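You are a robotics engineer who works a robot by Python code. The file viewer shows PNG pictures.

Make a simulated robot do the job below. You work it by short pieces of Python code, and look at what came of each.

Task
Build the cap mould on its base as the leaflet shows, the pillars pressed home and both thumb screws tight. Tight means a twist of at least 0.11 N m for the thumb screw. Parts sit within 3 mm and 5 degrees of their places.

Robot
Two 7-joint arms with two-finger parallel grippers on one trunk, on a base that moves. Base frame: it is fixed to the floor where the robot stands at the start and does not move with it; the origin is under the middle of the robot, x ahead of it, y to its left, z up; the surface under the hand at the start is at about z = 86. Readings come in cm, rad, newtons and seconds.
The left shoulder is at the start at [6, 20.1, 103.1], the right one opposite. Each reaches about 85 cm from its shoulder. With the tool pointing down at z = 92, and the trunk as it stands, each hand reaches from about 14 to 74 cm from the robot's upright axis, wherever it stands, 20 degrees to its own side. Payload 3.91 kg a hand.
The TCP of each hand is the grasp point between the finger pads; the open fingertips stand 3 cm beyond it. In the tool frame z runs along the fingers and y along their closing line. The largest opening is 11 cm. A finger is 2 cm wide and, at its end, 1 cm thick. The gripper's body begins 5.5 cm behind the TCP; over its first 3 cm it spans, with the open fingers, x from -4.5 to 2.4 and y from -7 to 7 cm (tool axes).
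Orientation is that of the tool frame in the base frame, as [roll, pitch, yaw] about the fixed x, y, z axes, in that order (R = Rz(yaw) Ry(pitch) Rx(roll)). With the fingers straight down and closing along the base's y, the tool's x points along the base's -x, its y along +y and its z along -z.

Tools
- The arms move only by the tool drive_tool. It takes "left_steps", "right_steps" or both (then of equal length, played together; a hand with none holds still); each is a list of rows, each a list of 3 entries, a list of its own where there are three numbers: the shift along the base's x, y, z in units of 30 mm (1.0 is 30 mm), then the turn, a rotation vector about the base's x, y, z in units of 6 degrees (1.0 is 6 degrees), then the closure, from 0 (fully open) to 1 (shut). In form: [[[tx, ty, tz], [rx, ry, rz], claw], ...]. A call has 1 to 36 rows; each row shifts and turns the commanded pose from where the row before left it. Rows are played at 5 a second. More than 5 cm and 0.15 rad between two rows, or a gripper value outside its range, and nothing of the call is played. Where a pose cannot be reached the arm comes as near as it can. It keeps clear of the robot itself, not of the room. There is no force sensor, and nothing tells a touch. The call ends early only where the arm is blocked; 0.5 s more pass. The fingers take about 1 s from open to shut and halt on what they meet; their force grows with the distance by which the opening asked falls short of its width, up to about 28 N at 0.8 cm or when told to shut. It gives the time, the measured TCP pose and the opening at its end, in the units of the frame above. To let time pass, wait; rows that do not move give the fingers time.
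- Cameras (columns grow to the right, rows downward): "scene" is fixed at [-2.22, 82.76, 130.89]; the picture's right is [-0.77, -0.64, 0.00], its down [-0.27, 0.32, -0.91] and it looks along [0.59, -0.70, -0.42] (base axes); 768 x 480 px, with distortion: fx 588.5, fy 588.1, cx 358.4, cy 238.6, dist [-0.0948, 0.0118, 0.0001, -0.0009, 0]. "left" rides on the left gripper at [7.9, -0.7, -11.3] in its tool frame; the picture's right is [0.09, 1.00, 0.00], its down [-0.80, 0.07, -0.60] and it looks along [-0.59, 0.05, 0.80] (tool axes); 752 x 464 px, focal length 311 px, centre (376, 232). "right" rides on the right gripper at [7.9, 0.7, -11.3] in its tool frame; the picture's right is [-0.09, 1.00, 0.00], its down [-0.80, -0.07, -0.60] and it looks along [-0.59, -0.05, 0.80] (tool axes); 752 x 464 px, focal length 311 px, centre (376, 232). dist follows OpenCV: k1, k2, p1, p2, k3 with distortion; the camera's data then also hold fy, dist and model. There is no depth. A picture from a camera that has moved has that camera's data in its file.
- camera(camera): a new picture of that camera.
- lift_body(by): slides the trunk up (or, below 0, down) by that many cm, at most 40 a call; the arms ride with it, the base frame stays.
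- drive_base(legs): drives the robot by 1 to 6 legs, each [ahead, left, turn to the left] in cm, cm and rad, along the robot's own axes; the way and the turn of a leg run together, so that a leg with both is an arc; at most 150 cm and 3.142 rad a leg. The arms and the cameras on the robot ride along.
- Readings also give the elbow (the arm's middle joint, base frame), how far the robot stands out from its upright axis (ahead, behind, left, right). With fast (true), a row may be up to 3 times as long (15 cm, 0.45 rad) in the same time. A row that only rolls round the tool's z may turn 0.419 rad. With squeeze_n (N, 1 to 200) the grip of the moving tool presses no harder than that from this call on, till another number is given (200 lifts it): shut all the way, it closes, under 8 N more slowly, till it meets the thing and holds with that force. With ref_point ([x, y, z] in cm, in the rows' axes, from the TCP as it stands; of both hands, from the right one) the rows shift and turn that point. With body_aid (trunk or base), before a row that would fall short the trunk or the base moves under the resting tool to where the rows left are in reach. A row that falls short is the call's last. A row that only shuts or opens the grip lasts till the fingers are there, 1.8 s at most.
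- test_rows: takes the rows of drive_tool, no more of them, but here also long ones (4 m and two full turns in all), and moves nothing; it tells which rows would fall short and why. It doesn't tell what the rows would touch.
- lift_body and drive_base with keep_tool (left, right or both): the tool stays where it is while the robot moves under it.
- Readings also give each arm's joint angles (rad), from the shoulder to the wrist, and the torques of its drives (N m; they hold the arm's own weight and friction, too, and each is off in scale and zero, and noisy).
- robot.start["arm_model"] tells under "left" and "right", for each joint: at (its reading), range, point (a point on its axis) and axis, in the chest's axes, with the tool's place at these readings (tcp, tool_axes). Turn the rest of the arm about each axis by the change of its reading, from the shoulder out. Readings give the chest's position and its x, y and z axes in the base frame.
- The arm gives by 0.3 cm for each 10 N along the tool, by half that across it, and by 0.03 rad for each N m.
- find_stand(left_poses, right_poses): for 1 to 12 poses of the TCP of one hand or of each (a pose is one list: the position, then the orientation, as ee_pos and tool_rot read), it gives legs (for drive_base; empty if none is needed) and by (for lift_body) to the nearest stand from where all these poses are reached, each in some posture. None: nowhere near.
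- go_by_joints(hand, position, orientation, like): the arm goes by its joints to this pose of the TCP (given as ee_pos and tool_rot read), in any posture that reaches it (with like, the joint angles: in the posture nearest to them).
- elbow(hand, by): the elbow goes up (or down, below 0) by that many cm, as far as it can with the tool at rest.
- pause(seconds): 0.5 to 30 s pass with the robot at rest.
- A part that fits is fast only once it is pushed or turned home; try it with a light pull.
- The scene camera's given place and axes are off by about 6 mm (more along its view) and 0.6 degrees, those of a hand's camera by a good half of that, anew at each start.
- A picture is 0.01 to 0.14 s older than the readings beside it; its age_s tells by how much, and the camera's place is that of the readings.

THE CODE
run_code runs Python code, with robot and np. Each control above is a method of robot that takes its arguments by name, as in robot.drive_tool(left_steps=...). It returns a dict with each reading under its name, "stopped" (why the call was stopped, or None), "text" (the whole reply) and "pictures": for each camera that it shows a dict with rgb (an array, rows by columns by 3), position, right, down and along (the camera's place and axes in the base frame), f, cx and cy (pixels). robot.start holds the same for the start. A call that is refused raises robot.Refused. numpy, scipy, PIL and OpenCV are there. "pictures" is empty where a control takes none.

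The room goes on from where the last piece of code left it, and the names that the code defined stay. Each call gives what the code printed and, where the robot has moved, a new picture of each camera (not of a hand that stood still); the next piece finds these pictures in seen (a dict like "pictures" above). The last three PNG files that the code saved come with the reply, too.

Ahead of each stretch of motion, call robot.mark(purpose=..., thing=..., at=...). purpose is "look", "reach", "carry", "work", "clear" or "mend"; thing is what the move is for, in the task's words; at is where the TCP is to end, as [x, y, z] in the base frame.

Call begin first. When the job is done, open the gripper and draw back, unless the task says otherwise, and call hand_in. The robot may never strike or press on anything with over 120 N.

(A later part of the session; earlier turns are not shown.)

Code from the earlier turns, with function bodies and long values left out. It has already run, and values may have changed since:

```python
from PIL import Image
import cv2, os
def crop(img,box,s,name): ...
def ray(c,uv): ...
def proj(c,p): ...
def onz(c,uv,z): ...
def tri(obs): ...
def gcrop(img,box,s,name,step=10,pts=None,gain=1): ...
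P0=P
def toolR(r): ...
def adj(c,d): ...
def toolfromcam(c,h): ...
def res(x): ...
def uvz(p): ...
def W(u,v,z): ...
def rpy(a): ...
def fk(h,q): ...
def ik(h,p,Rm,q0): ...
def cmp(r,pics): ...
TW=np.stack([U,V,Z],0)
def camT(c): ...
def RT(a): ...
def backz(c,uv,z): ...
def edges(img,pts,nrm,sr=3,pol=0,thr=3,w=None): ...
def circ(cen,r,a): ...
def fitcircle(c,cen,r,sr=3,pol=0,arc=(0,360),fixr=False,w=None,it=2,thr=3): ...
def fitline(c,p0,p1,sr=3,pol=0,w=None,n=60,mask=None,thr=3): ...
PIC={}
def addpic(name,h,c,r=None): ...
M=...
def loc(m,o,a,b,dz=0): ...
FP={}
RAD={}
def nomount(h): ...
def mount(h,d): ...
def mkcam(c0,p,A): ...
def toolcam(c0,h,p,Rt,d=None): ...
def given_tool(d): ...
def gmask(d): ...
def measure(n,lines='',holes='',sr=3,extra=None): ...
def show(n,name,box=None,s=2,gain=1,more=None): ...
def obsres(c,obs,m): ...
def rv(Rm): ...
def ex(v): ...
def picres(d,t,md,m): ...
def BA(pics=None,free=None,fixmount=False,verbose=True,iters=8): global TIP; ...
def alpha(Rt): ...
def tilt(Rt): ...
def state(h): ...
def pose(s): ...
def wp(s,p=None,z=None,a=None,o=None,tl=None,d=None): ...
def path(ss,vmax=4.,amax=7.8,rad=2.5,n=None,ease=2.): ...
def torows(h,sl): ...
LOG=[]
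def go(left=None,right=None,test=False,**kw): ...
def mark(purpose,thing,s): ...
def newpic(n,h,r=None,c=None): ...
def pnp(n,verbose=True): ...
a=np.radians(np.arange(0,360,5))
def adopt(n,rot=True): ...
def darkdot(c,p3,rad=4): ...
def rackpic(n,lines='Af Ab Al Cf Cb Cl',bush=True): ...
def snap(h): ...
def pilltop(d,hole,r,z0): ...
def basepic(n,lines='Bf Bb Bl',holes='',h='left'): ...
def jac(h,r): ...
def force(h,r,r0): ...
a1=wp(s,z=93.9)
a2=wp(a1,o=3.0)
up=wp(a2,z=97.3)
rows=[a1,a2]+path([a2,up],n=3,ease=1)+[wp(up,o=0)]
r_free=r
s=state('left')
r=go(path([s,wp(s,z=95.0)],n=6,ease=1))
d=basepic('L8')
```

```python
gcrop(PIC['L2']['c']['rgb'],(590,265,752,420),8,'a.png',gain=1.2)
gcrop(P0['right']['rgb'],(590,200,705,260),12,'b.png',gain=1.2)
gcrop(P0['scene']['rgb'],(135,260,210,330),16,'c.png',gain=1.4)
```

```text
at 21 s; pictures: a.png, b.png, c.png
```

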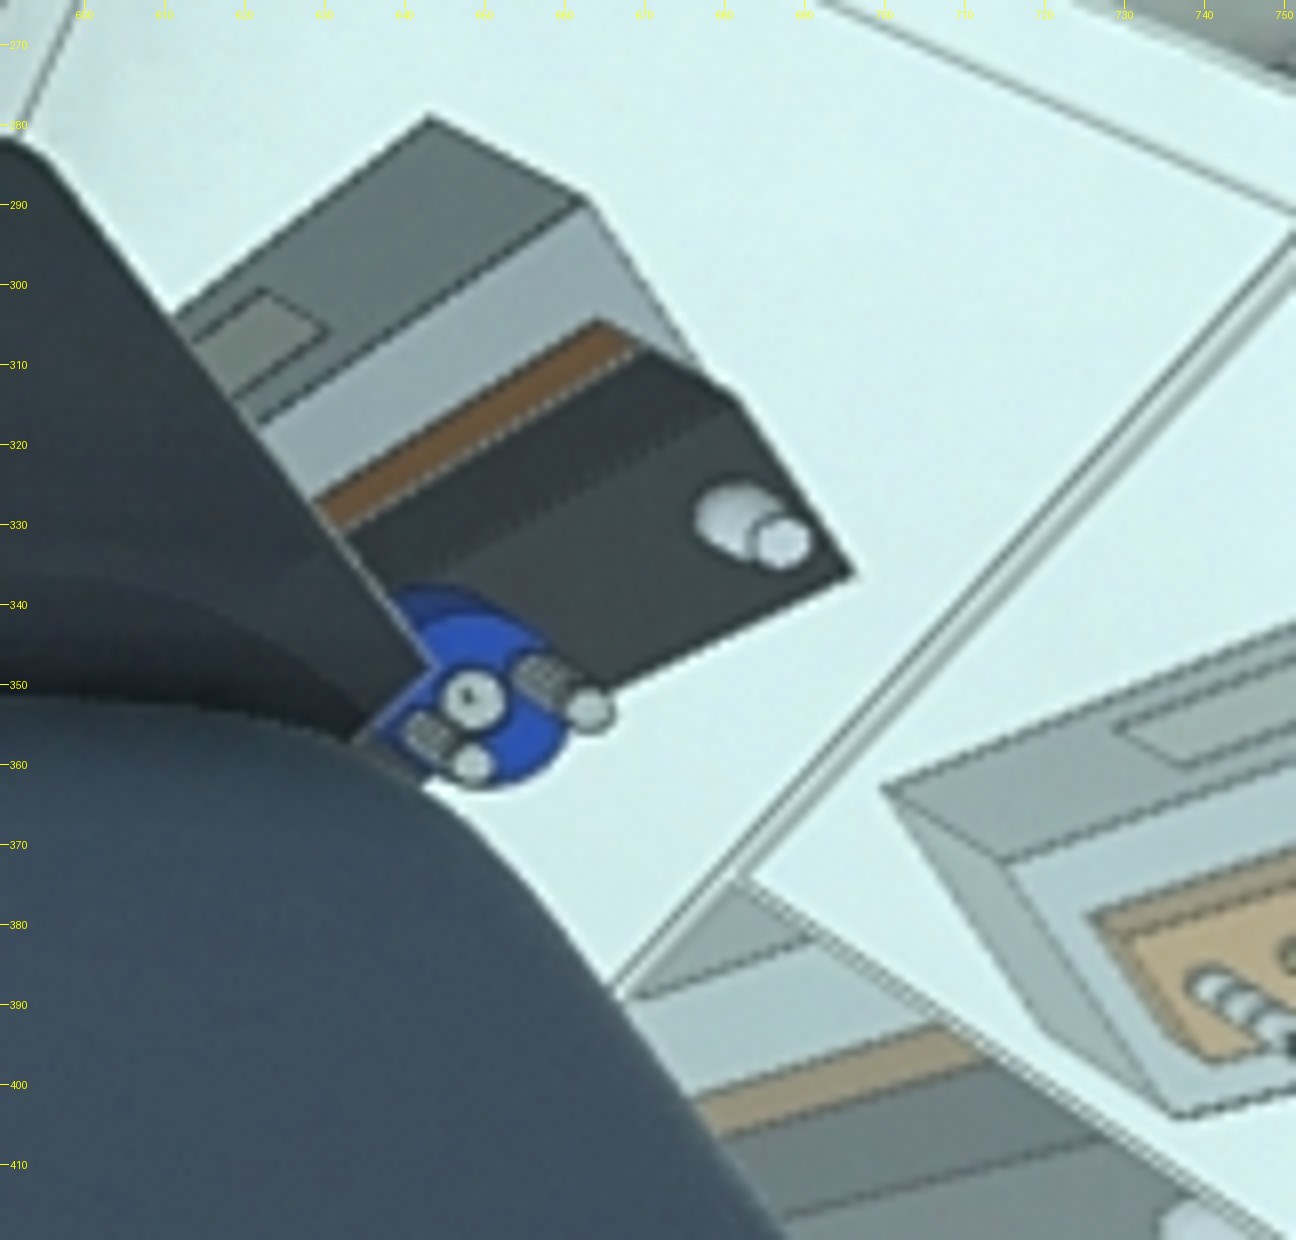

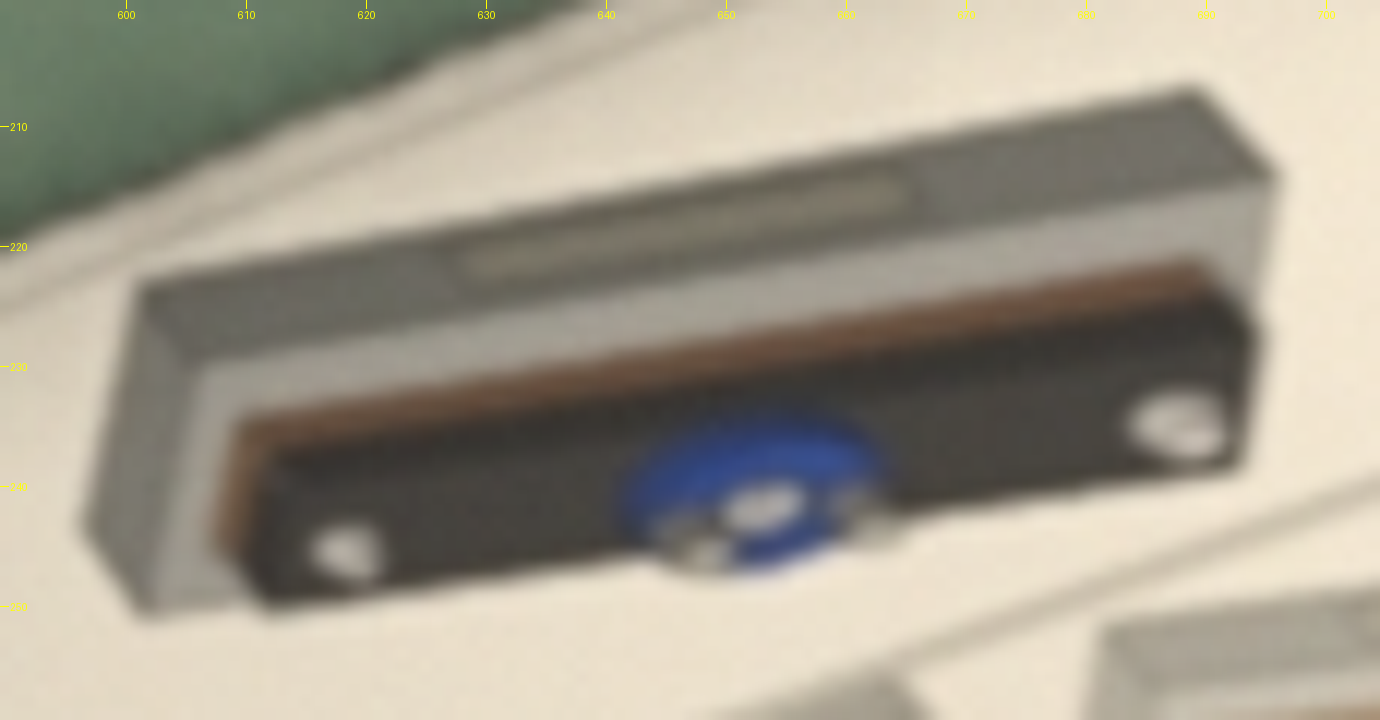

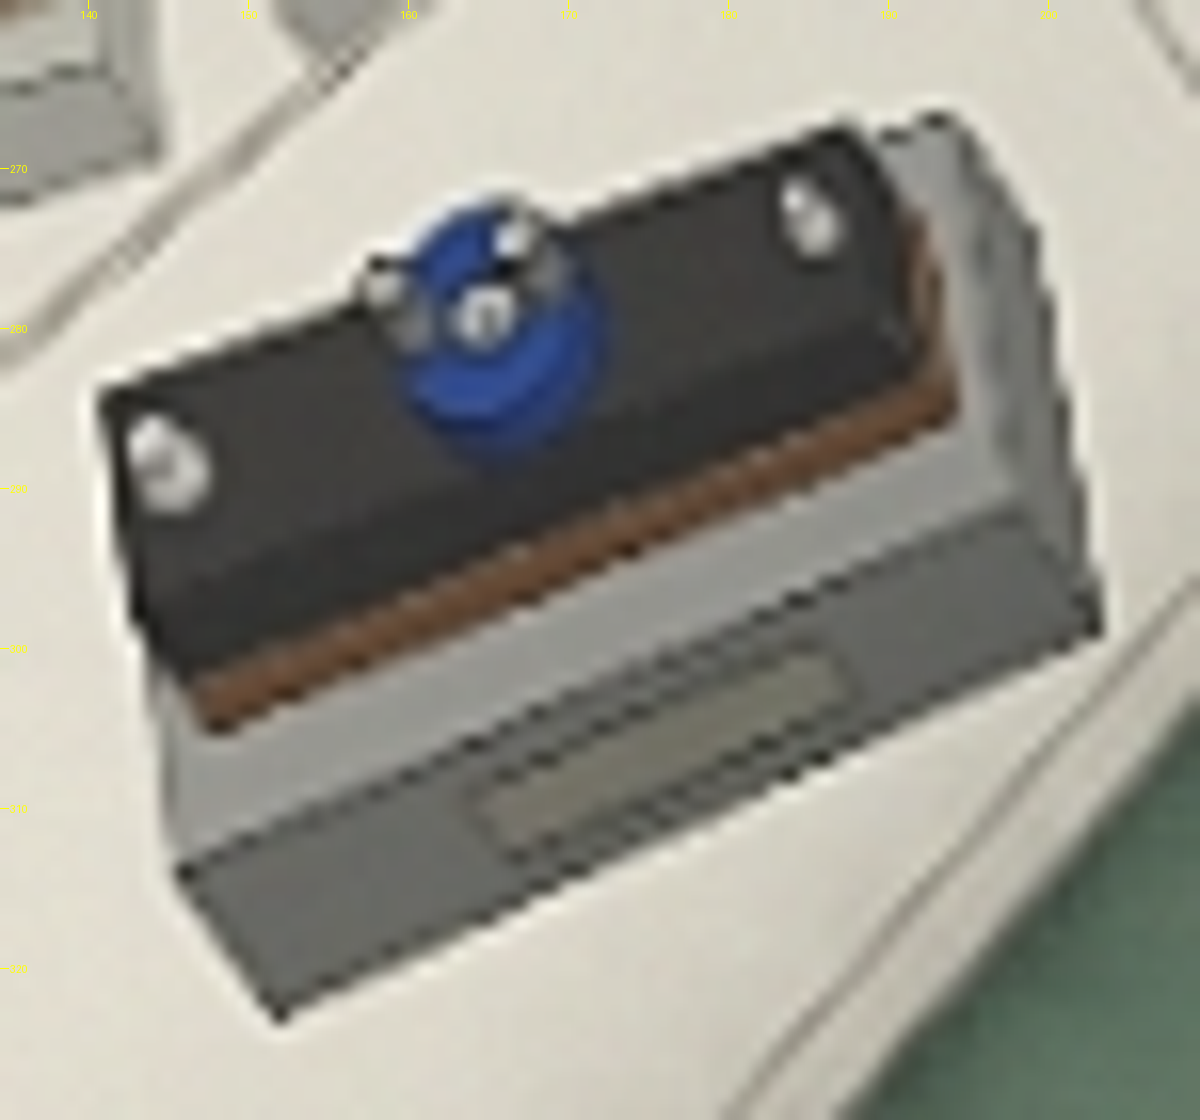

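```python
cS,cR,cL=PIC['S0']['cc'],PIC['R1']['cc'],PIC['L1']['cc']
q1=tri([(cS,np.array((153.8,368.3))),(cR,np.array((595.5,172))),(cL,np.array((354,208)))]);q2=tri([(cS,np.array((270,232.5))),(cR,np.array((339,228))),(cL,np.array((92,227)))]);q3=tri([(cS,np.array((2.5,154.3))),(cR,np.array((703,383)))])
print(q1,q2,q3)
o_=q1[0];e1=q2[0]-o_;e1/=np.linalg.norm(e1);e2=q3[0]-o_;print(e2@e1,np.linalg.norm(e2));e2-=e1*(e2@e1);e2/=np.linalg.norm(e2)
def rect(c,x0,x1,y0,y1,k,name):
    xs,ys=np.meshgrid(np.arange(x0,x1,1/k),np.arange(y1,y0,-1/k));P3=o_+xs[...,None]*e1+ys[...,None]*e2
    uv=proj(c,P3.reshape(-1,3)).reshape(xs.shape+(2,)).astype(np.float32)
    Image.fromarray(cv2.remap(c['rgb'],uv[...,0],uv[...,1],cv2.INTER_CUBIC)).save(name)
rect(PIC['L2']['cc'],2,16,0,12,90,'a.png');rect(PIC['L3']['cc'],2,16,0,12,90,'b.png')
```

```text
(array([68.84 , 34.896, 86.719]), [array([-0.5, -1. ]), array([-0.7, -0.5]), array([ 0.7, -0.2])]) (array([76.666, -6.577, 86.503]), [array([ 0.2, -0.1]), array([0. , 0.5]), array([ 0.2, -0.5])]) (array([ 83.504,  37.51 , 112.596]), [array([-0.4, -0.6]), array([-0.5, -0.7])])
0.01771954312226163 29.857707526077952
at 21 s; pictures: a.png, b.png
```

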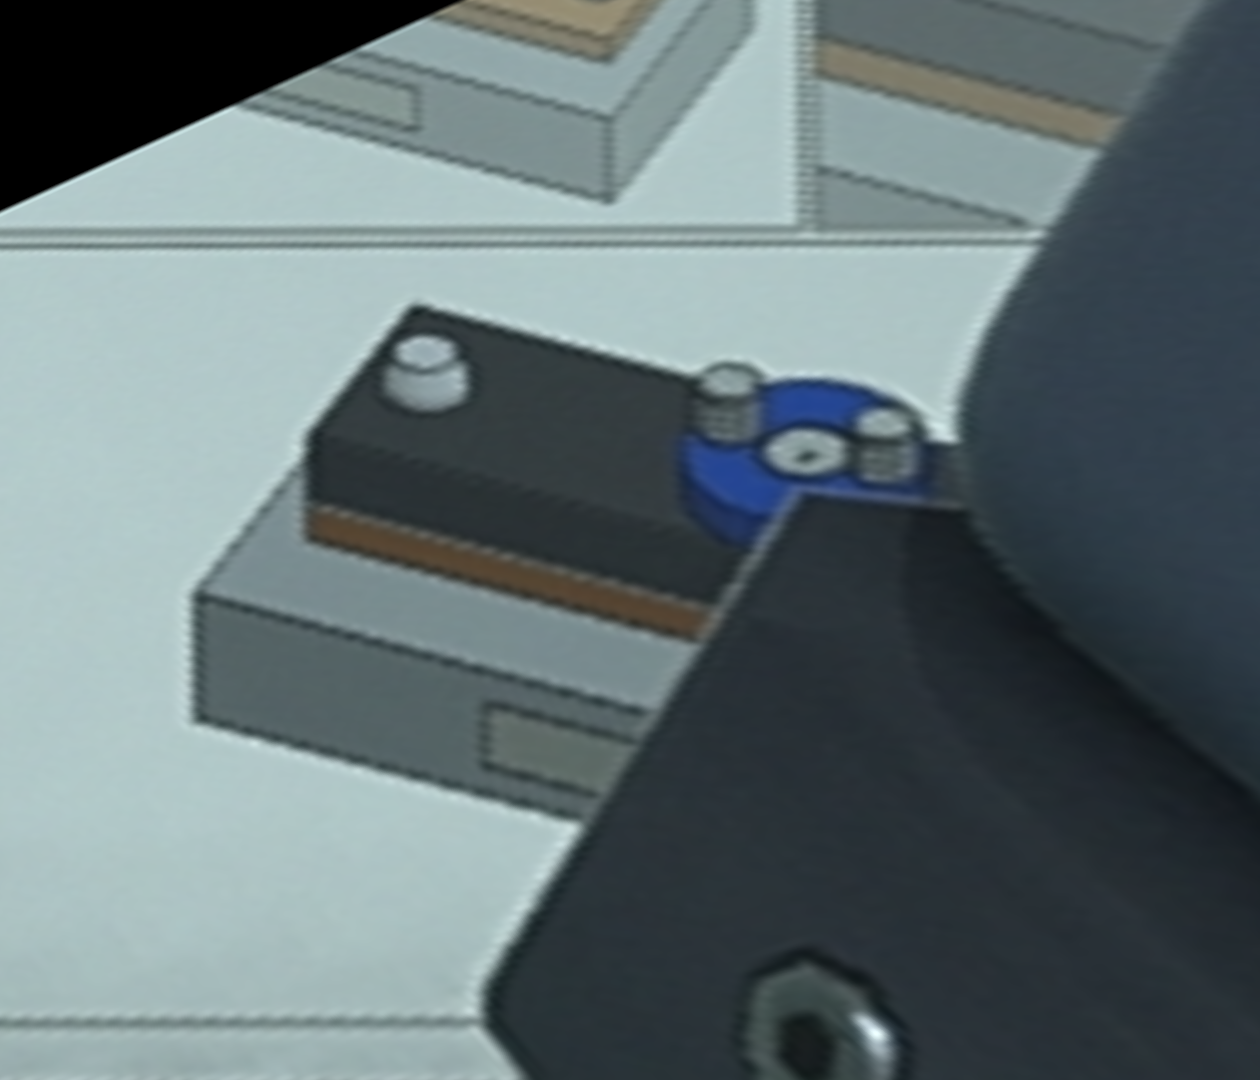

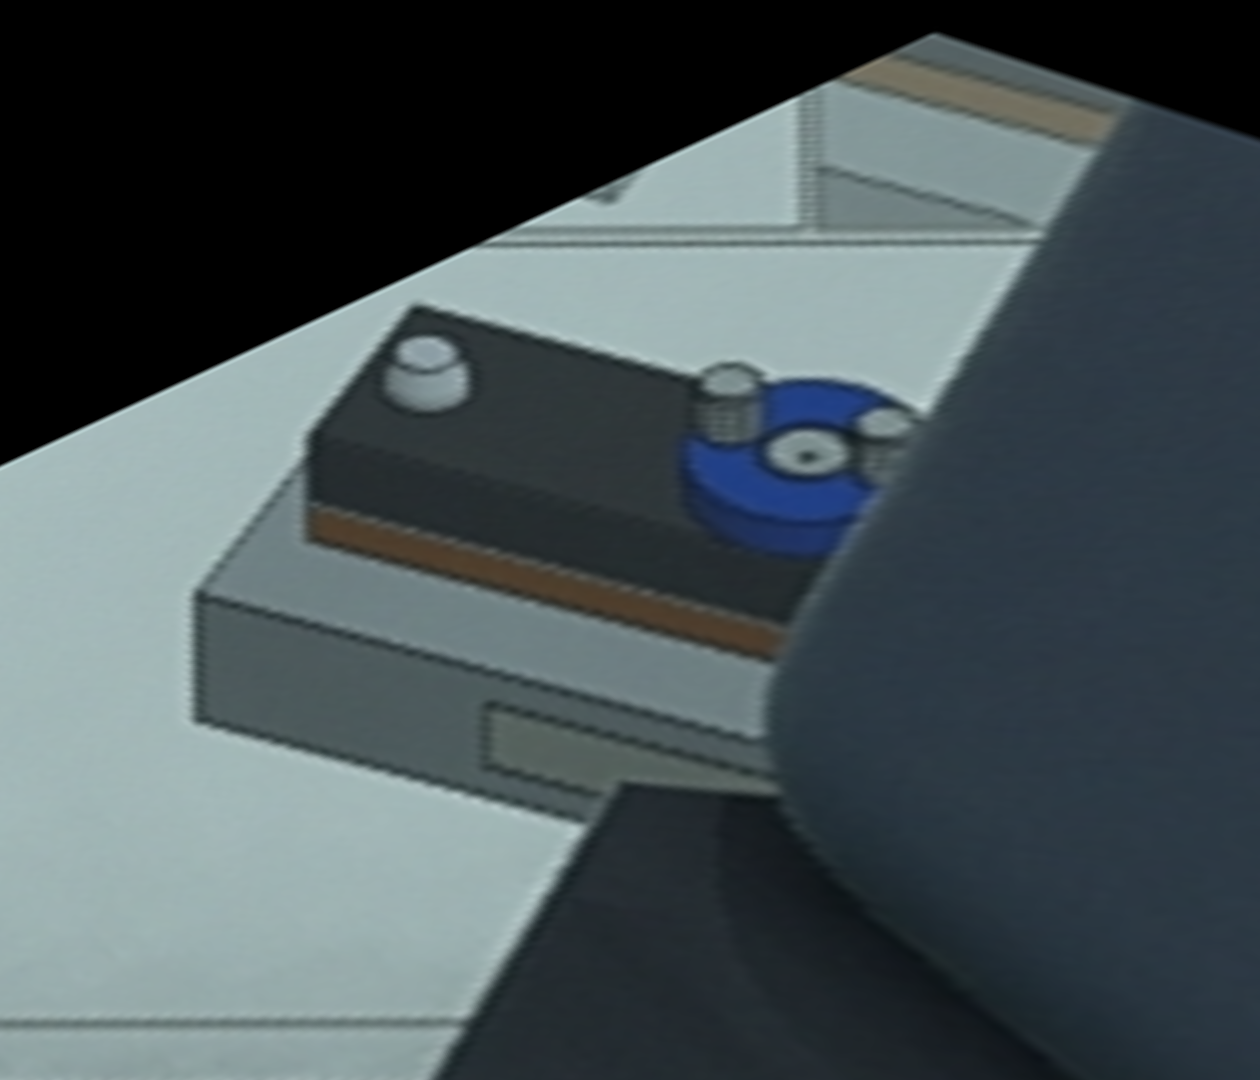

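```python
s=state('left');g=wp(s,p=[48.2,34.90,93.5],o=3.0)
mark('reach','thin pillar',g)
r=go(path([s,wp(s,z=99.5),wp(g,z=99),g],rad=3))
def rackpic(n,lines='Af Ab Al Cf Cb Cl',bush=True):
    d=newpic(n,'left',c=snap('left'));measure(n,lines,'',sr=5);pnp(n,False);measure(n,lines,'',sr=2)
    if bush:d['obs']['b']=darkdot(d['cc'],FP['b'](M))
    pnp(n);return d
d=rackpic('L9')
f=fitcircle(d['cc'],FP['p2'](M),.55,2);print(f['cen'],f['r'],f['rms'])
show('L9','a.png',(300,0,720,290),3.5,more=[('cyan',f['cen'])])
```

```text
left aim [ 48.2    34.9    93.5   -90.229] ee-aim [ 0.046 -0.083 -0.21 ] rot [-0.001  0.004 -0.005] open 2.95 q [0.319, 0.103, -0.12, 2.066, -0.407, 0.864, -1.773] tq [-2.94, -8.2, 2.27, -4.1, -0.05, 0.05, 0.06]
t 24.0 stopped None chest z 103.07
L9 Al none
L9 Al none
L9 rms 0.70 tool [48.254 34.805 93.386] alpha -90.48 tilt [0.001 0.003] -aim [ 0.054 -0.095 -0.114] {}
[48.206 34.928 92.931] 0.5411214931882229 0.09343556408975638
at 24 s; pictures: scene, left, a.png
```

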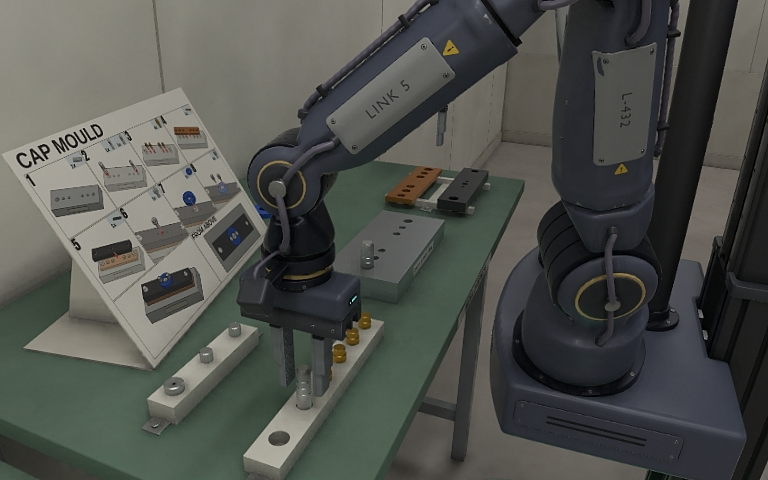

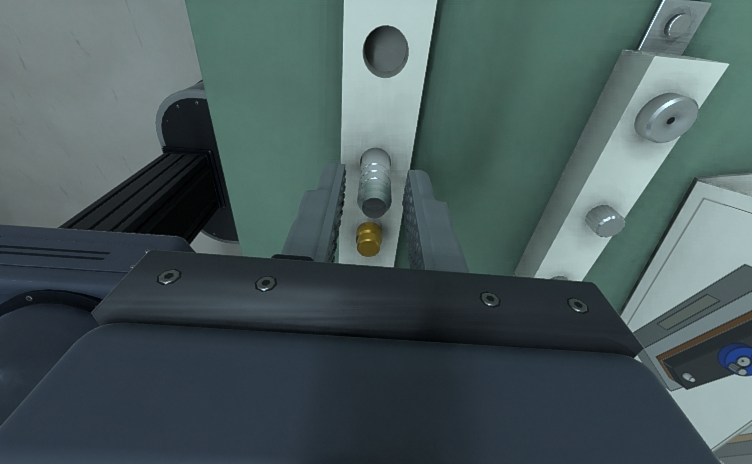

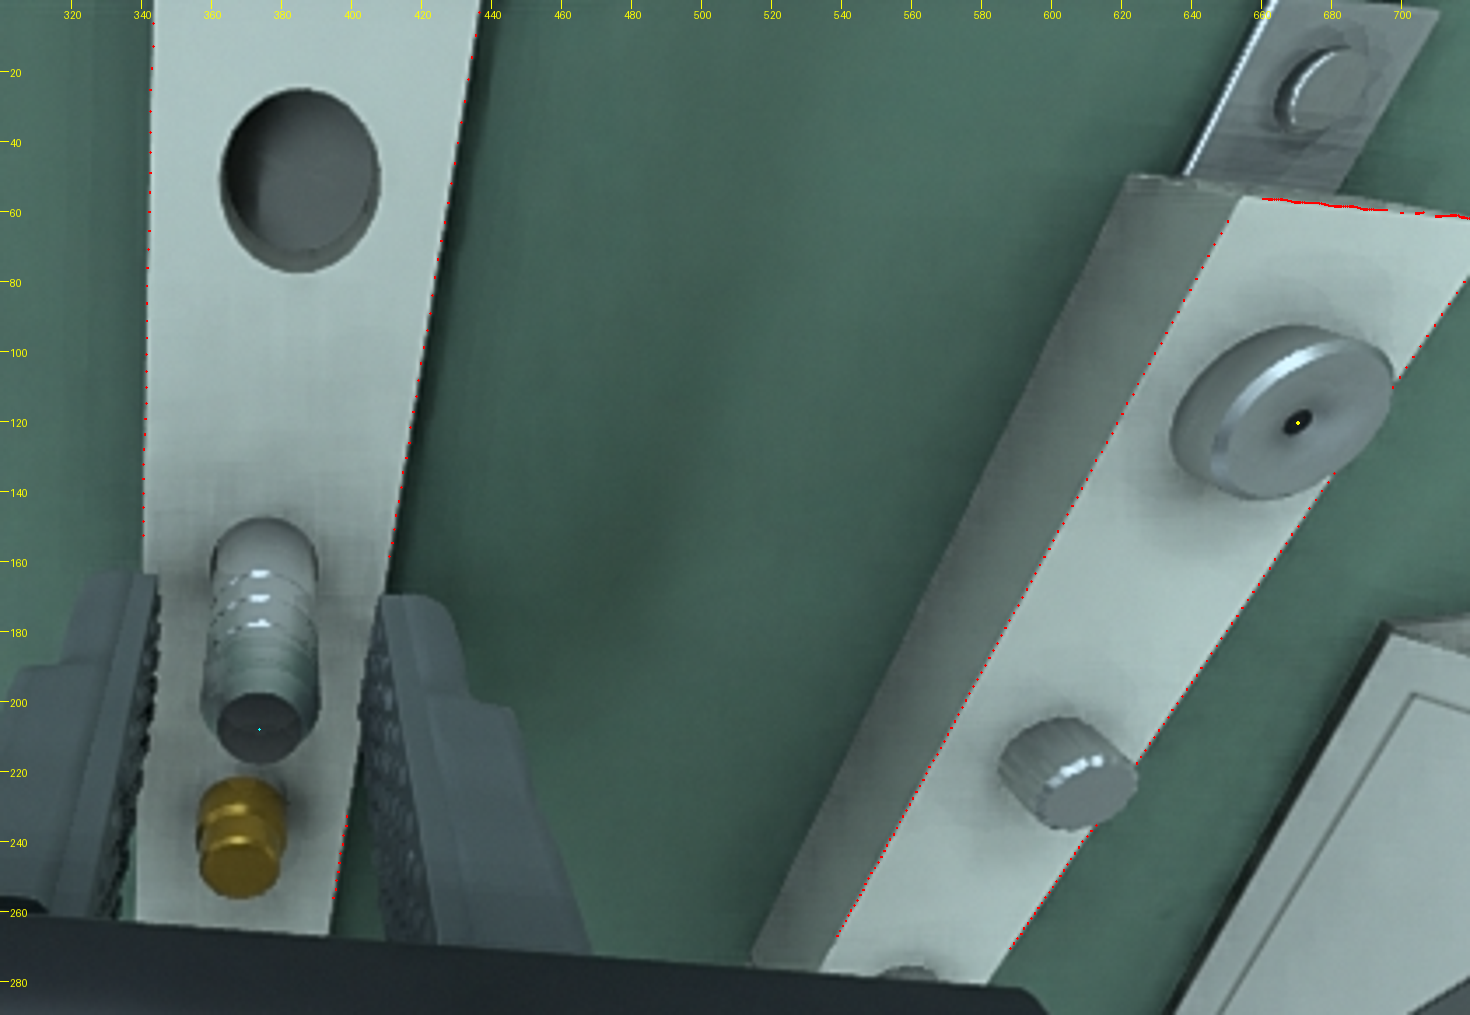

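```python
for i,b in enumerate([10.49,4.995,0,-4,-8,-12]):
    FP['a%d'%(i+1)]=lambda m,b=b:loc(m,'A',0,b);RAD['a%d'%(i+1)]=[1.1,.9,.6,.6,.6,.6][i]
s=state('left');r=go([wp(s,o=0,d=[-.03,0,0])])
assert 1.2<r['left_opening']<1.8
d=newpic('L10','left',c=snap('left'));measure('L10','Af Ab Cf Cb Cl','a1',sr=4);d['obs']['b']=darkdot(d['cc'],FP['b'](M));pnp('L10')
f=fitcircle(d['cc'],FP['p2'](M),.55,2);print(f['cen'],f['r'],f['rms'],f['uv'])
p,Rt=d['tool'];top=Rt.T@(f['cen']-p);ax=Rt.T@np.array([0,0,-1.]);print('top in tool',top,'axis',ax)
s=state('left');h6=FP['h6'](M);g=wp(s,p=[h6[0],h6[1]-top[0],97.8])
mark('carry','thin pillar',g)
r=go(path([s,wp(s,z=103),wp(g,z=102.5),g],rad=4))
d=basepic('L11','Bf Bb Br','h4')
p,Rt=d['tool'];T5=p+Rt@top;AX=Rt@ax
f=fitcircle(d['cc'],T5,.55,2);print('top now',f['cen'],T5,f['uv'],'bottom-hole',T5+AX*6.6-h6)
f=fitcircle(d['cc'],h6,.82,2,pol=1,arc=(25,155),fixr=True);print('hole',f['cen']-h6,f['rms'])
show('L11','a.png',(330,20,420,240),6,gain=1.4,more=[('cyan',circ(T5+AX*6.3,.8,a[::2])),('lime',circ(T5,.55,a[::2])),('red',circ(h6,.82,a[::2]))])
```

```text
left aim [ 48.17   34.9    93.5   -90.229] ee-aim [ 0.035 -0.048 -0.16 ] rot [ 0.001  0.006 -0.005] open 1.5 q [0.319, 0.101, -0.12, 2.066, -0.407, 0.866, -1.773] tq [-2.72, -7.01, 1.86, -3.49, 0.01, 0.06, 0.07]
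t 24.8 stopped None chest z 103.07
L10 rms 0.89 tool [48.228 34.809 93.441] alpha -90.46 tilt [0.002 0.005] -aim [ 0.058 -0.091 -0.059] {}
[48.196 34.917 92.931] 0.541835213666346 0.13716739824040972 [373.994 207.526]
top in tool [ 0.107 -0.03   0.51 ] axis [-0.002  0.005  1.   ]
left aim [ 52.996 -14.958  97.8   -90.229] ee-aim [ 0.004 -0.202 -0.06 ] rot [ 0.001  0.006 -0.005] open 1.5 q [-0.621, 0.826, 0.368, 1.497, -0.513, 1.206, -0.396] tq [-4.28, -14.35, 3.51, -5.45, 0.07, 0.07, -0.02]
t 29.6 stopped None chest z 103.1
L11 rms 0.63 tool [ 52.894 -15.047  97.799] alpha -90.50 tilt [0.002 0.006] -aim [-0.102 -0.089 -0.001] {}
top now [ 52.864 -14.939  97.29 ] [ 52.862 -14.939  97.29 ] [374.047 207.541] bottom-hole [-0.147 -0.088  1.075]
hole [-0.008  0.001  0.   ] 0.096993995089558
at 30 s; pictures: scene, left, a.png
```

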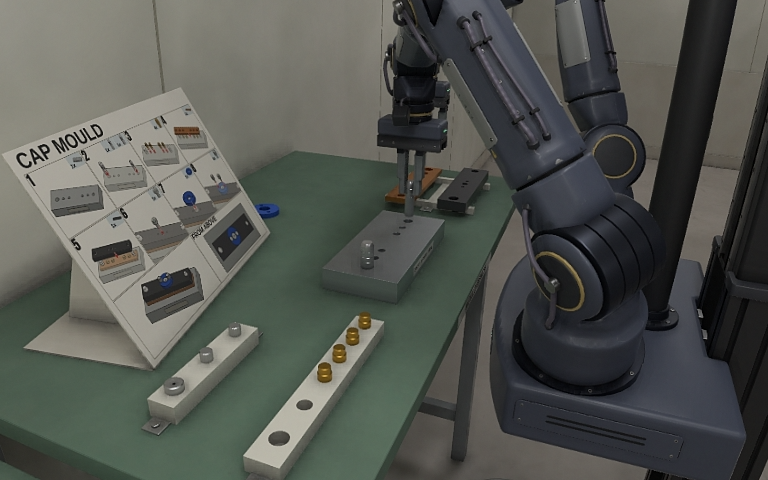

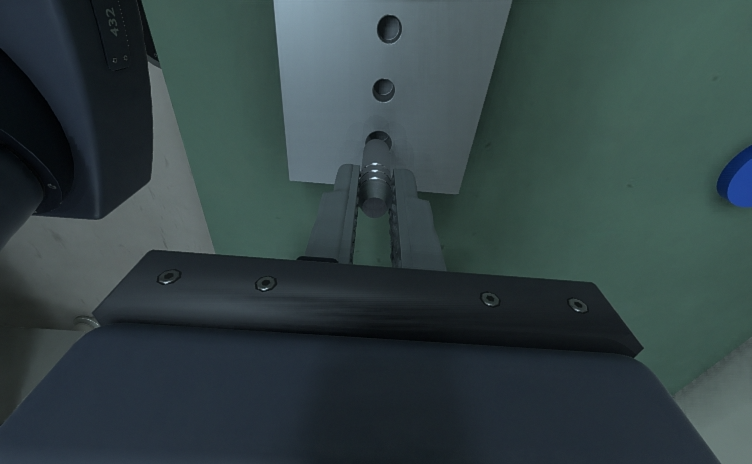

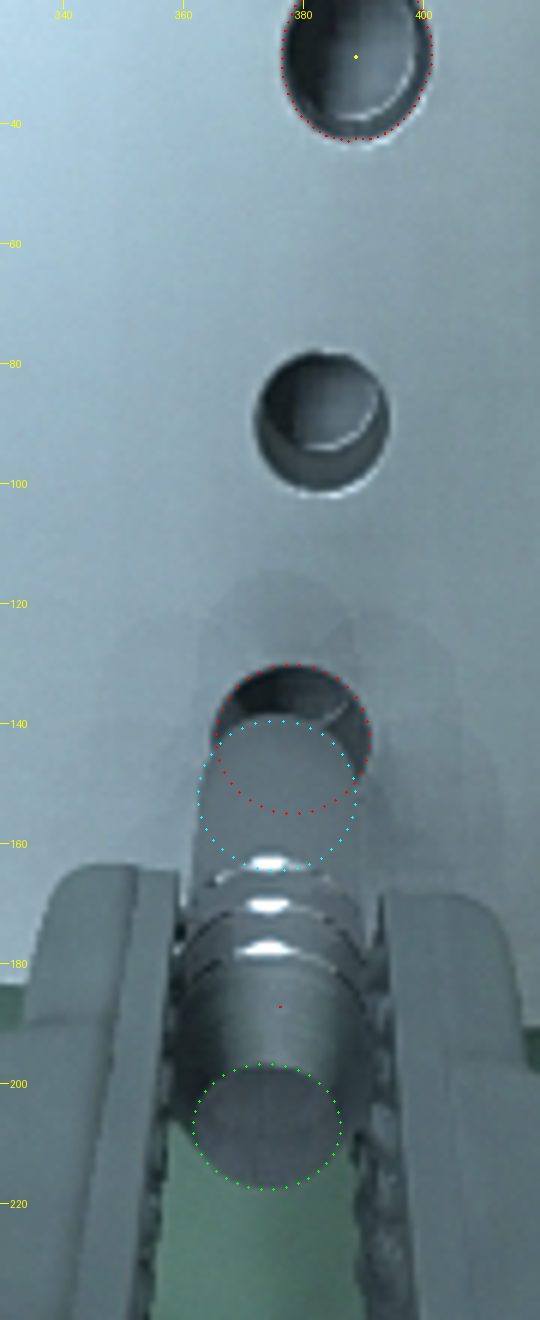

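```python
s=state('left');g=wp(s,d=[.14,.085,0],z=95.9)
mark('work','thin pillar',wp(g,z=94.1))
r=go(path([s,wp(g,z=97.2),g],n=5,ease=1,rad=.3));r_free=r
e=TW@np.array(r['left_ee_pos'])-g[:3]
d=basepic('L12','Bf Bb Br','h5');q=pilltop(d,'h6',.545,d['tool'][0][2]-.5)
if q[2]<95.55:
    s=state('left');r=go(path([s,wp(s,z=93.35)],n=6,ease=1));print(force('left',r,r_free))
    d=basepic('L13','Bf Bb Br','h5');q=pilltop(d,'h6',.545,d['tool'][0][2]-.5)
```

```text
left aim [ 53.136 -14.873  95.9   -90.229] ee-aim [ 0.133 -0.037  0.01 ] rot [ 0.001  0.009 -0.005] open 1.5 q [-0.613, 0.852, 0.356, 1.52, -0.527, 1.159, -0.391] tq [-4.41, -14.2, 2.89, -5.72, -0.25, 0.03, -0.04]
t 30.9 stopped None chest z 103.1
L12 rms 0.65 tool [ 53.079 -14.938  95.887] alpha -90.48 tilt [0.001 0.009] -aim [-0.057 -0.065 -0.013] {}
top [ 53.044 -14.849  95.344] over base 5.730 below TCP 0.542 uv [373.961 207.485] rms 0.11
left aim [ 53.136 -14.873  93.35  -90.229] ee-aim [-0.041 -0.055  0.73 ] rot [-0.002  0.004 -0.004] open 1.5 q [-0.609, 0.874, 0.344, 1.543, -0.543, 1.11, -0.377] tq [-2.74, -6.6, 0.47, -0.86, -0.23, -0.24, 0.07]
t 32.3 stopped None chest z 103.15
[  0.07   -1.22  -19.581   0.      0.      0.   ]
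L13 rms 0.67 tool [ 53.018 -14.946  94.194] alpha -90.47 tilt [-0.001  0.004] -aim [-0.118 -0.073  0.844] {}
top [ 52.995 -14.851  93.681] over base 4.067 below TCP 0.513 uv [374.157 207.731] rms 0.14
at 32 s; pictures: scene, left
```

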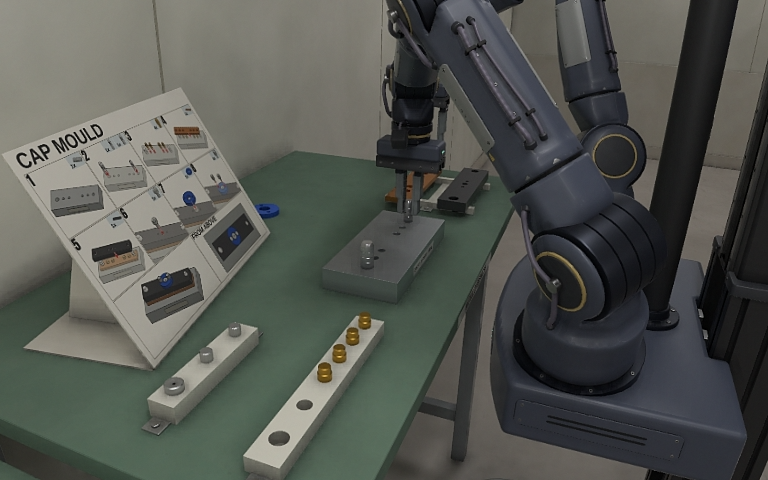

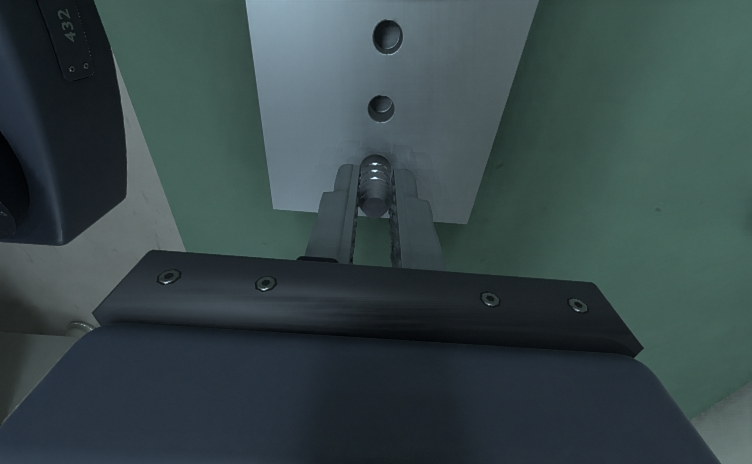

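```python
s=state('left');mark('work','thin pillar',wp(s,z=94.5));r=go(path([s,wp(s,z=94.5)],n=3,ease=1));print(force('left',r,r_free))
d=basepic('L14','Bf Bb Br','h5');q=pilltop(d,'h6',.545,d['tool'][0][2]-.5)
```

```text
left aim [ 53.136 -14.873  94.5   -90.229] ee-aim [-0.041 -0.055 -0.42 ] rot [-0.002  0.004 -0.004] open 1.49 q [-0.611, 0.869, 0.344, 1.548, -0.543, 1.11, -0.377] tq [-4.82, -17.79, 4.01, -5.5, 0.15, 0.62, 0.02]
t 33.1 stopped None chest z 103.01
[-2.981  2.268  6.404  0.     0.     0.   ]
L14 rms 0.66 tool [ 53.019 -14.946  94.194] alpha -90.48 tilt [-0.001  0.004] -aim [-0.117 -0.073 -0.306] {}
top [ 52.998 -14.851  93.685] over base 4.070 below TCP 0.509 uv [374.198 207.779] rms 0.20
at 33 s; pictures: scene
```

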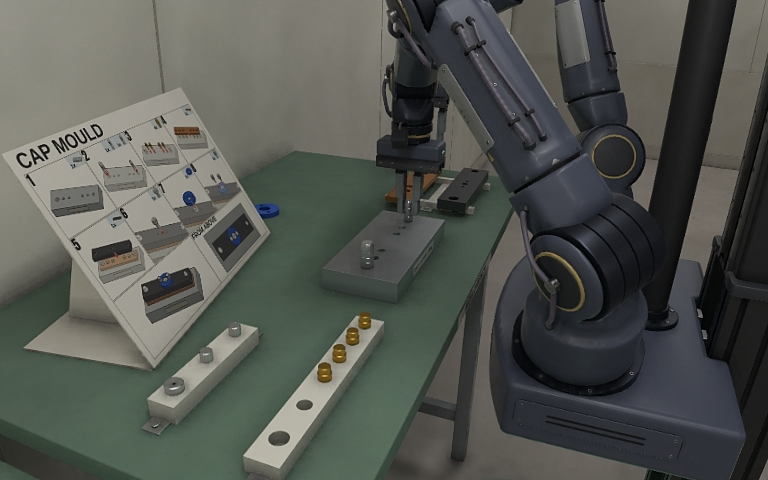

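```python
s=state('left');mark('clear','thin pillar',wp(s,z=99))
a2=wp(s,z=94.25,o=2.8,d=[-.03,0,0])
r=go([a2])
s=state('left');a3=FP['a3'](M);g=wp(s,p=[a3[0]-.02,a3[1]+.09,91.35],o=2.8)
mark('reach','core',g)
r=go(path([s,wp(s,z=99.5),wp(g,z=98.5),g],rad=3))
def rackpic(n,lines='Af Ab Cf Cb Cl',holes='',bush=True):
    d=newpic(n,'left',c=snap('left'));measure(n,lines,holes,sr=5);pnp(n,False);measure(n,lines,holes,sr=2)
    if bush:d['obs']['b']=darkdot(d['cc'],FP['b'](M))
    pnp(n);return d
d=rackpic('L15','Af Ab Cf Cb','a2',bush=False)
show('L15','a.png',(320,120,430,270),8,more=[('cyan',circ([a3[0],a3[1],z],rr,a[::2])) for z,rr in((88.02,.8),(89.79,.6))])
```

```text
left aim [ 53.106 -14.873  94.25  -90.229] ee-aim [-0.119  0.032  0.   ] rot [ 0.     0.004 -0.004] open 2.82 q [-0.611, 0.867, 0.344, 1.55, -0.543, 1.108, -0.375] tq [-4.55, -13.7, 3.61, -4.96, 0.09, 0.08, -0.03]
t 33.8 stopped None chest z 103.05
left aim [ 48.185  30.002  91.35  -90.229] ee-aim [ 0.001  0.058 -0.03 ] rot [-0.002  0.006 -0.004] open 2.82 q [0.316, 0.143, 0.002, 2.171, -0.482, 0.778, -1.559] tq [-3.25, -8.34, 2.19, -3.19, -0.07, 0.01, 0.07]
t 37.5 stopped None chest z 103.2
L15 rms 0.62 tool [48.207 30.008 91.21 ] alpha -90.46 tilt [-0.001  0.005] -aim [ 0.022  0.006 -0.14 ] {}
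at 37 s; pictures: scene, left, a.png
```

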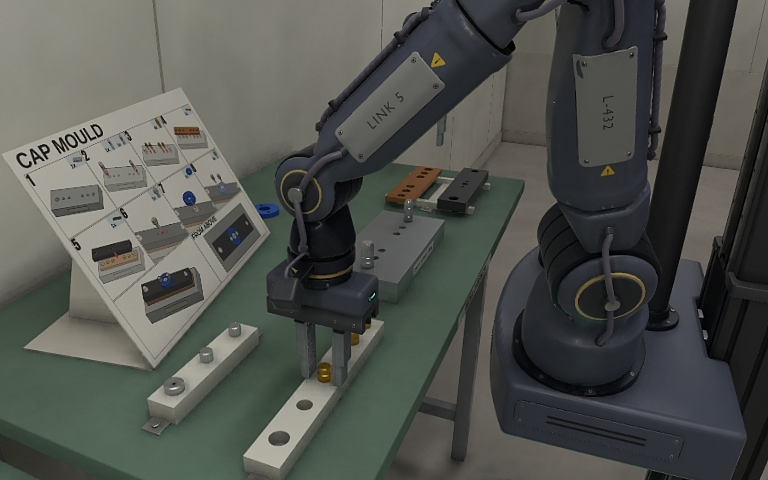

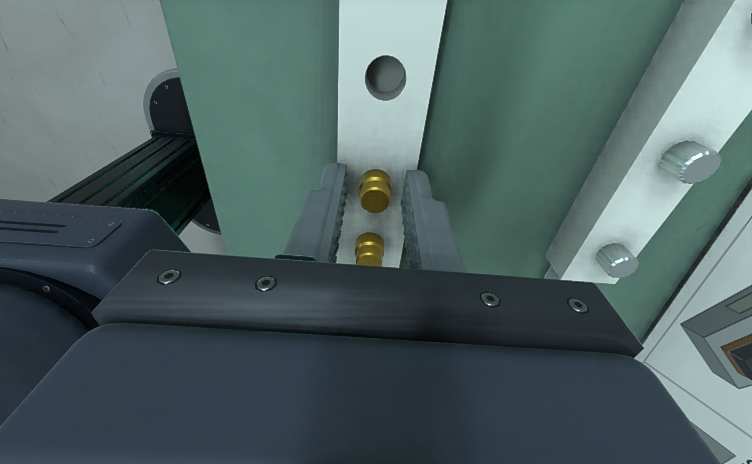

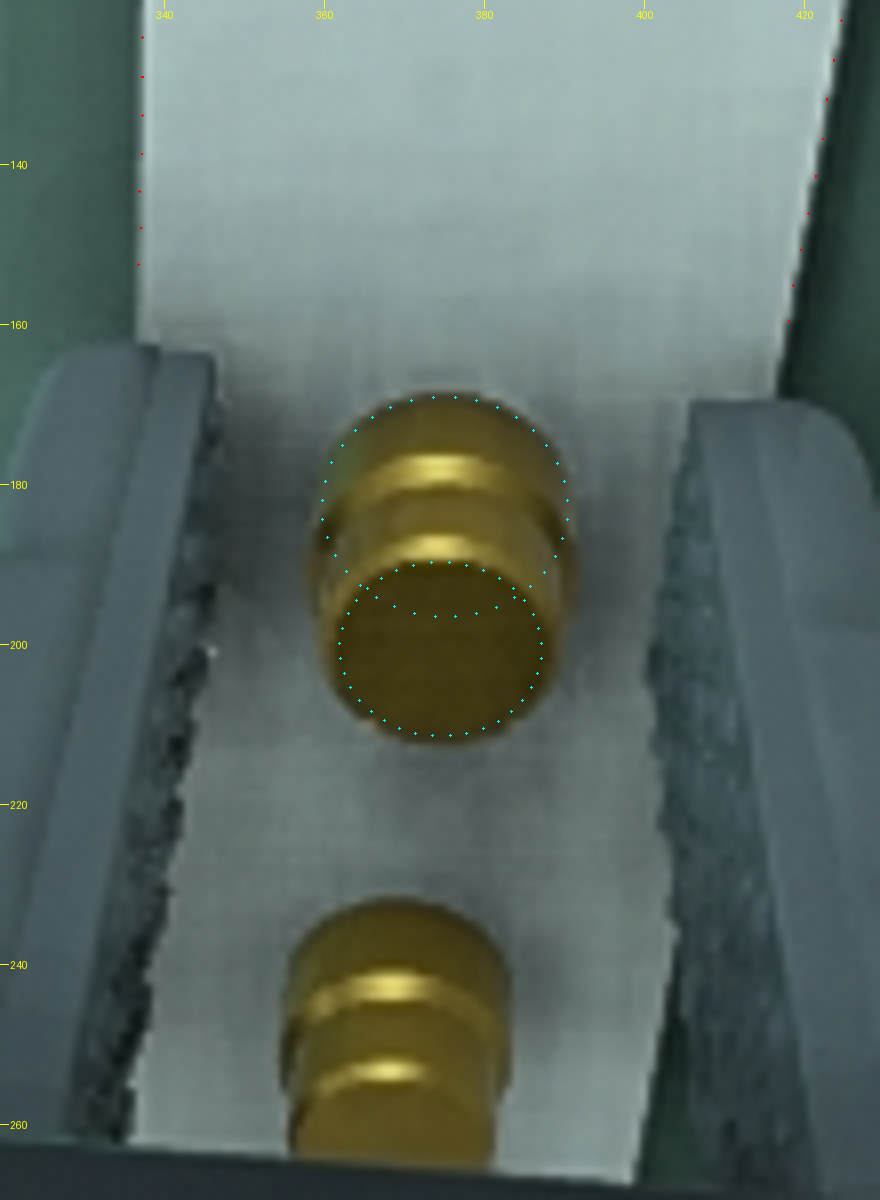

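```python
YW=[-.6,-.2,1.0]
def coregrip(n,hole,lines,holes):
    s=state('left');r=go([wp(s,o=0)]);assert 1.2<r['left_opening']<1.8
    d=rackpic(n,lines,holes,bush=False);c0=FP[hole](M)
    f=fitcircle(d['cc'],c0,.81,2.5,arc=(10,170),fixr=True,w=[0,.3,1]);g=fitcircle(d['cc'],c0+[0,0,1.78],.63,2.5,arc=(200,340),fixr=True,w=[0,.3,1])
    p,Rt=d['tool'];print('collar',f['cen']-c0,f['rms'],'top',g['cen']-c0,g['rms'])
    return dict(b=Rt.T@(f['cen']-p),ax=Rt.T@np.array([0,0,-1.]),top=Rt.T@(g['cen']-p),uvtop=g['uv'])
def corecheck(n,H,hole,lines,holes):
    d=basepic(n,lines,holes);p,Rt=d['tool'];b=p+Rt@H['b'];AX=Rt@H['ax'];hh=FP[hole](M)
    g=fitcircle(d['cc'],p+Rt@H['top'],.63,2.5,arc=(200,340),fixr=True,w=[0,.3,1]);print('top moved px',g['uv']-H['uvtop'])
    print('collar-hole',b-hh,'tip-hole',b+1.4*AX-hh)
    show(n,'a.png',(335,110,415,230),9,gain=1.4,more=[('cyan',circ(b,.81,a[::2])),('lime',circ(b+1.2*AX,.57,a[::2])),('red',circ(hh,.61,a[::2]))])
    return b+1.0*AX-hh,b-hh
H=coregrip('L16','a3','Af Ab Cf Cb','a2');print(H)
s=state('left');hh=FP['h5'](M);g=wp(s,p=[hh[0]+.1,hh[1]+.08-H['b'][0],hh[2]+H['b'][2]+2.4])
mark('carry','core',g)
r=go(path([s,wp(s,z=100.5),wp(g,z=100.5),g],rad=4))
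e,eb=corecheck('L17',H,'h5','Bf Bb Br','h4')
```

```text
left aim [ 48.185  30.002  91.35  -90.229] ee-aim [-0.002  0.017  0.01 ] rot [ 0.     0.006 -0.004] open 1.54 q [0.314, 0.143, 0.003, 2.171, -0.483, 0.78, -1.553] tq [-3.36, -6.91, 2.51, -3.25, 0.12, -0.07, 0.06]
t 38.8 stopped None chest z 103.21
L16 rms 0.58 tool [48.2   29.975 91.252] alpha -90.45 tilt [0.    0.005] -aim [ 0.015 -0.027 -0.098] {}
collar [-0.034 -0.06   0.   ] 0.1519893494673308 top [-0.037 -0.11   1.78 ] 0.23507944853264323
{'b': array([-0.123, -0.011,  3.234]), 'ax': array([-0.   ,  0.005,  1.   ]), 'top': array([-0.173, -0.024,  1.454]), 'uvtop': array([373.844, 201.908])}
left aim [ 53.108 -11.455  95.248 -90.229] ee-aim [-0.077 -0.157 -0.148] rot [ 0.     0.006 -0.004] open 1.54 q [-0.524, 0.791, 0.394, 1.635, -0.567, 1.114, -0.389] tq [-4.33, -13.62, 3.58, -4.37, 0.06, -0.07, 0.06]
t 43.0 stopped None chest z 102.93
L17 Br none
L17 Br none
L17 rms 0.59 tool [ 52.95  -11.523  95.159] alpha -90.45 tilt [0.001 0.006] -aim [-0.158 -0.068 -0.089] {}
top moved px [-0.166  0.661]
collar-hole [-0.089  0.014  2.311] tip-hole [-0.09   0.014  0.911]
at 43 s; pictures: scene, left, a.png
```

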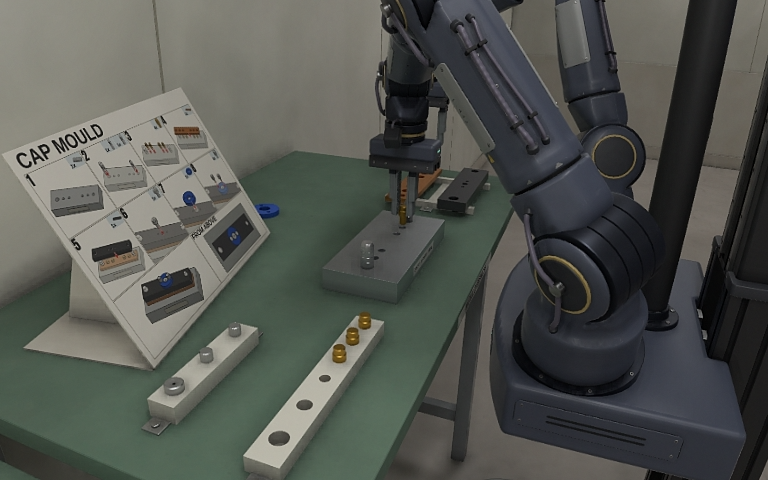

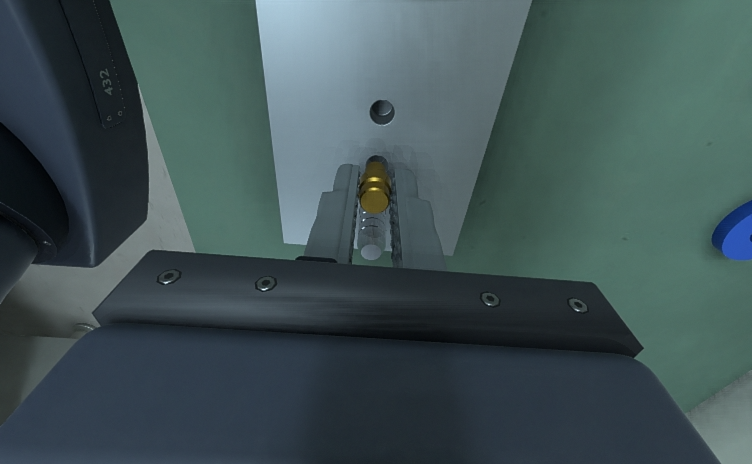

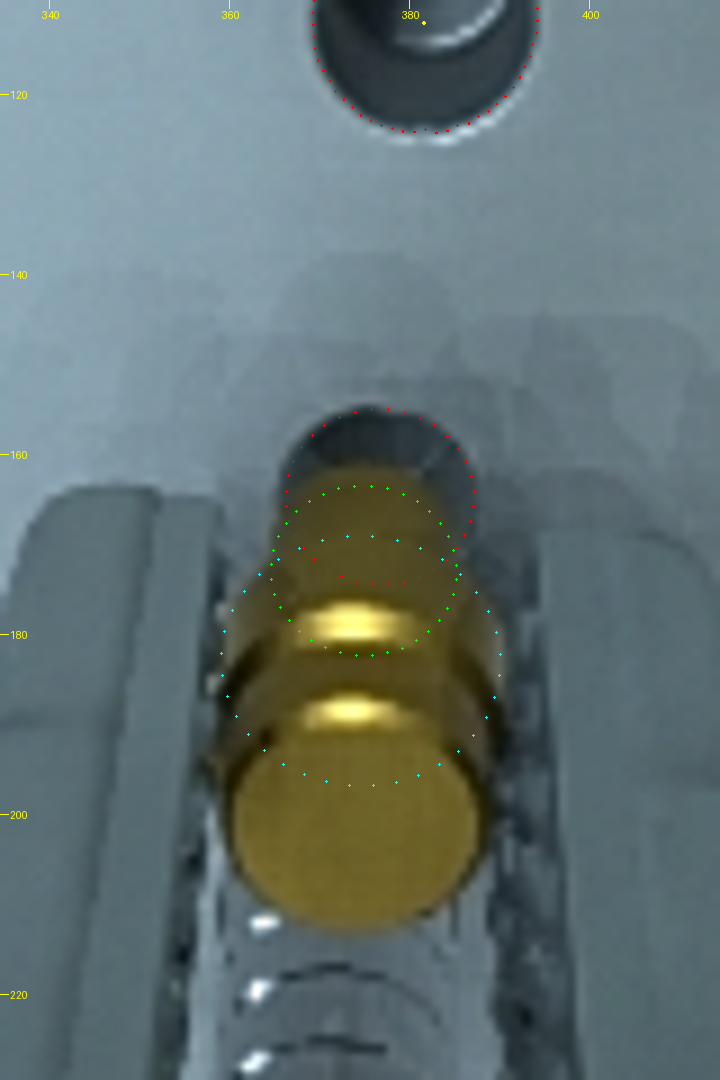

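```python
def coreseat(n,H,hole,e,eb,lines,holes,push=.4):
    s=state('left');g=wp(s,d=[-e[0],-e[1],-eb[2]]);mark('carry','core',g)
    r0=LOG[-1]
    r=go(path([s,wp(g,z=s[2]-.35),wp(g,z=g[2]-push)],n=7,ease=1,rad=.2));print('force',force('left',r,r0)[:3])
    d=basepic(n,lines,holes);p,Rt=d['tool'];hh=FP[hole](M)
    f=fitcircle(d['cc'],p+Rt@H['top'],.63,2.5,arc=(200,340),fixr=True,w=[0,.3,1]);print('top moved px',f['uv']-H['uvtop'],'collar-hole',p+Rt@H['b']-hh)
    show(n,'a.png',(335,110,415,230),6,gain=1.4,more=[('cyan',circ(hh,.81,a[::2])),('lime',circ(hh+[0,0,1.78],.63,a[::2]))])
    return p+Rt@H['b']-hh,f['uv']-H['uvtop']
res_=coreseat('L18',H,'h5',e,eb,'Bf Bb','h4')
```

```text
left aim [ 53.199 -11.469  92.537 -90.229] ee-aim [-0.115 -0.013  0.333] rot [-0.002  0.006 -0.006] open 1.54 q [-0.518, 0.829, 0.375, 1.656, -0.592, 1.056, -0.377] tq [-3.77, -10.01, 1.88, -3.12, -0.34, -0.44, 0.07]
t 44.6 stopped None chest z 103.02
force [ 2.306 -1.166 -9.299]
L18 rms 0.61 tool [ 53.055 -11.49   92.863] alpha -90.52 tilt [-0.002  0.006] -aim [-0.143 -0.021  0.326] {}
top moved px [-1.248  0.662] collar-hole [0.015 0.039 0.015]
at 45 s; pictures: scene, left, a.png
```

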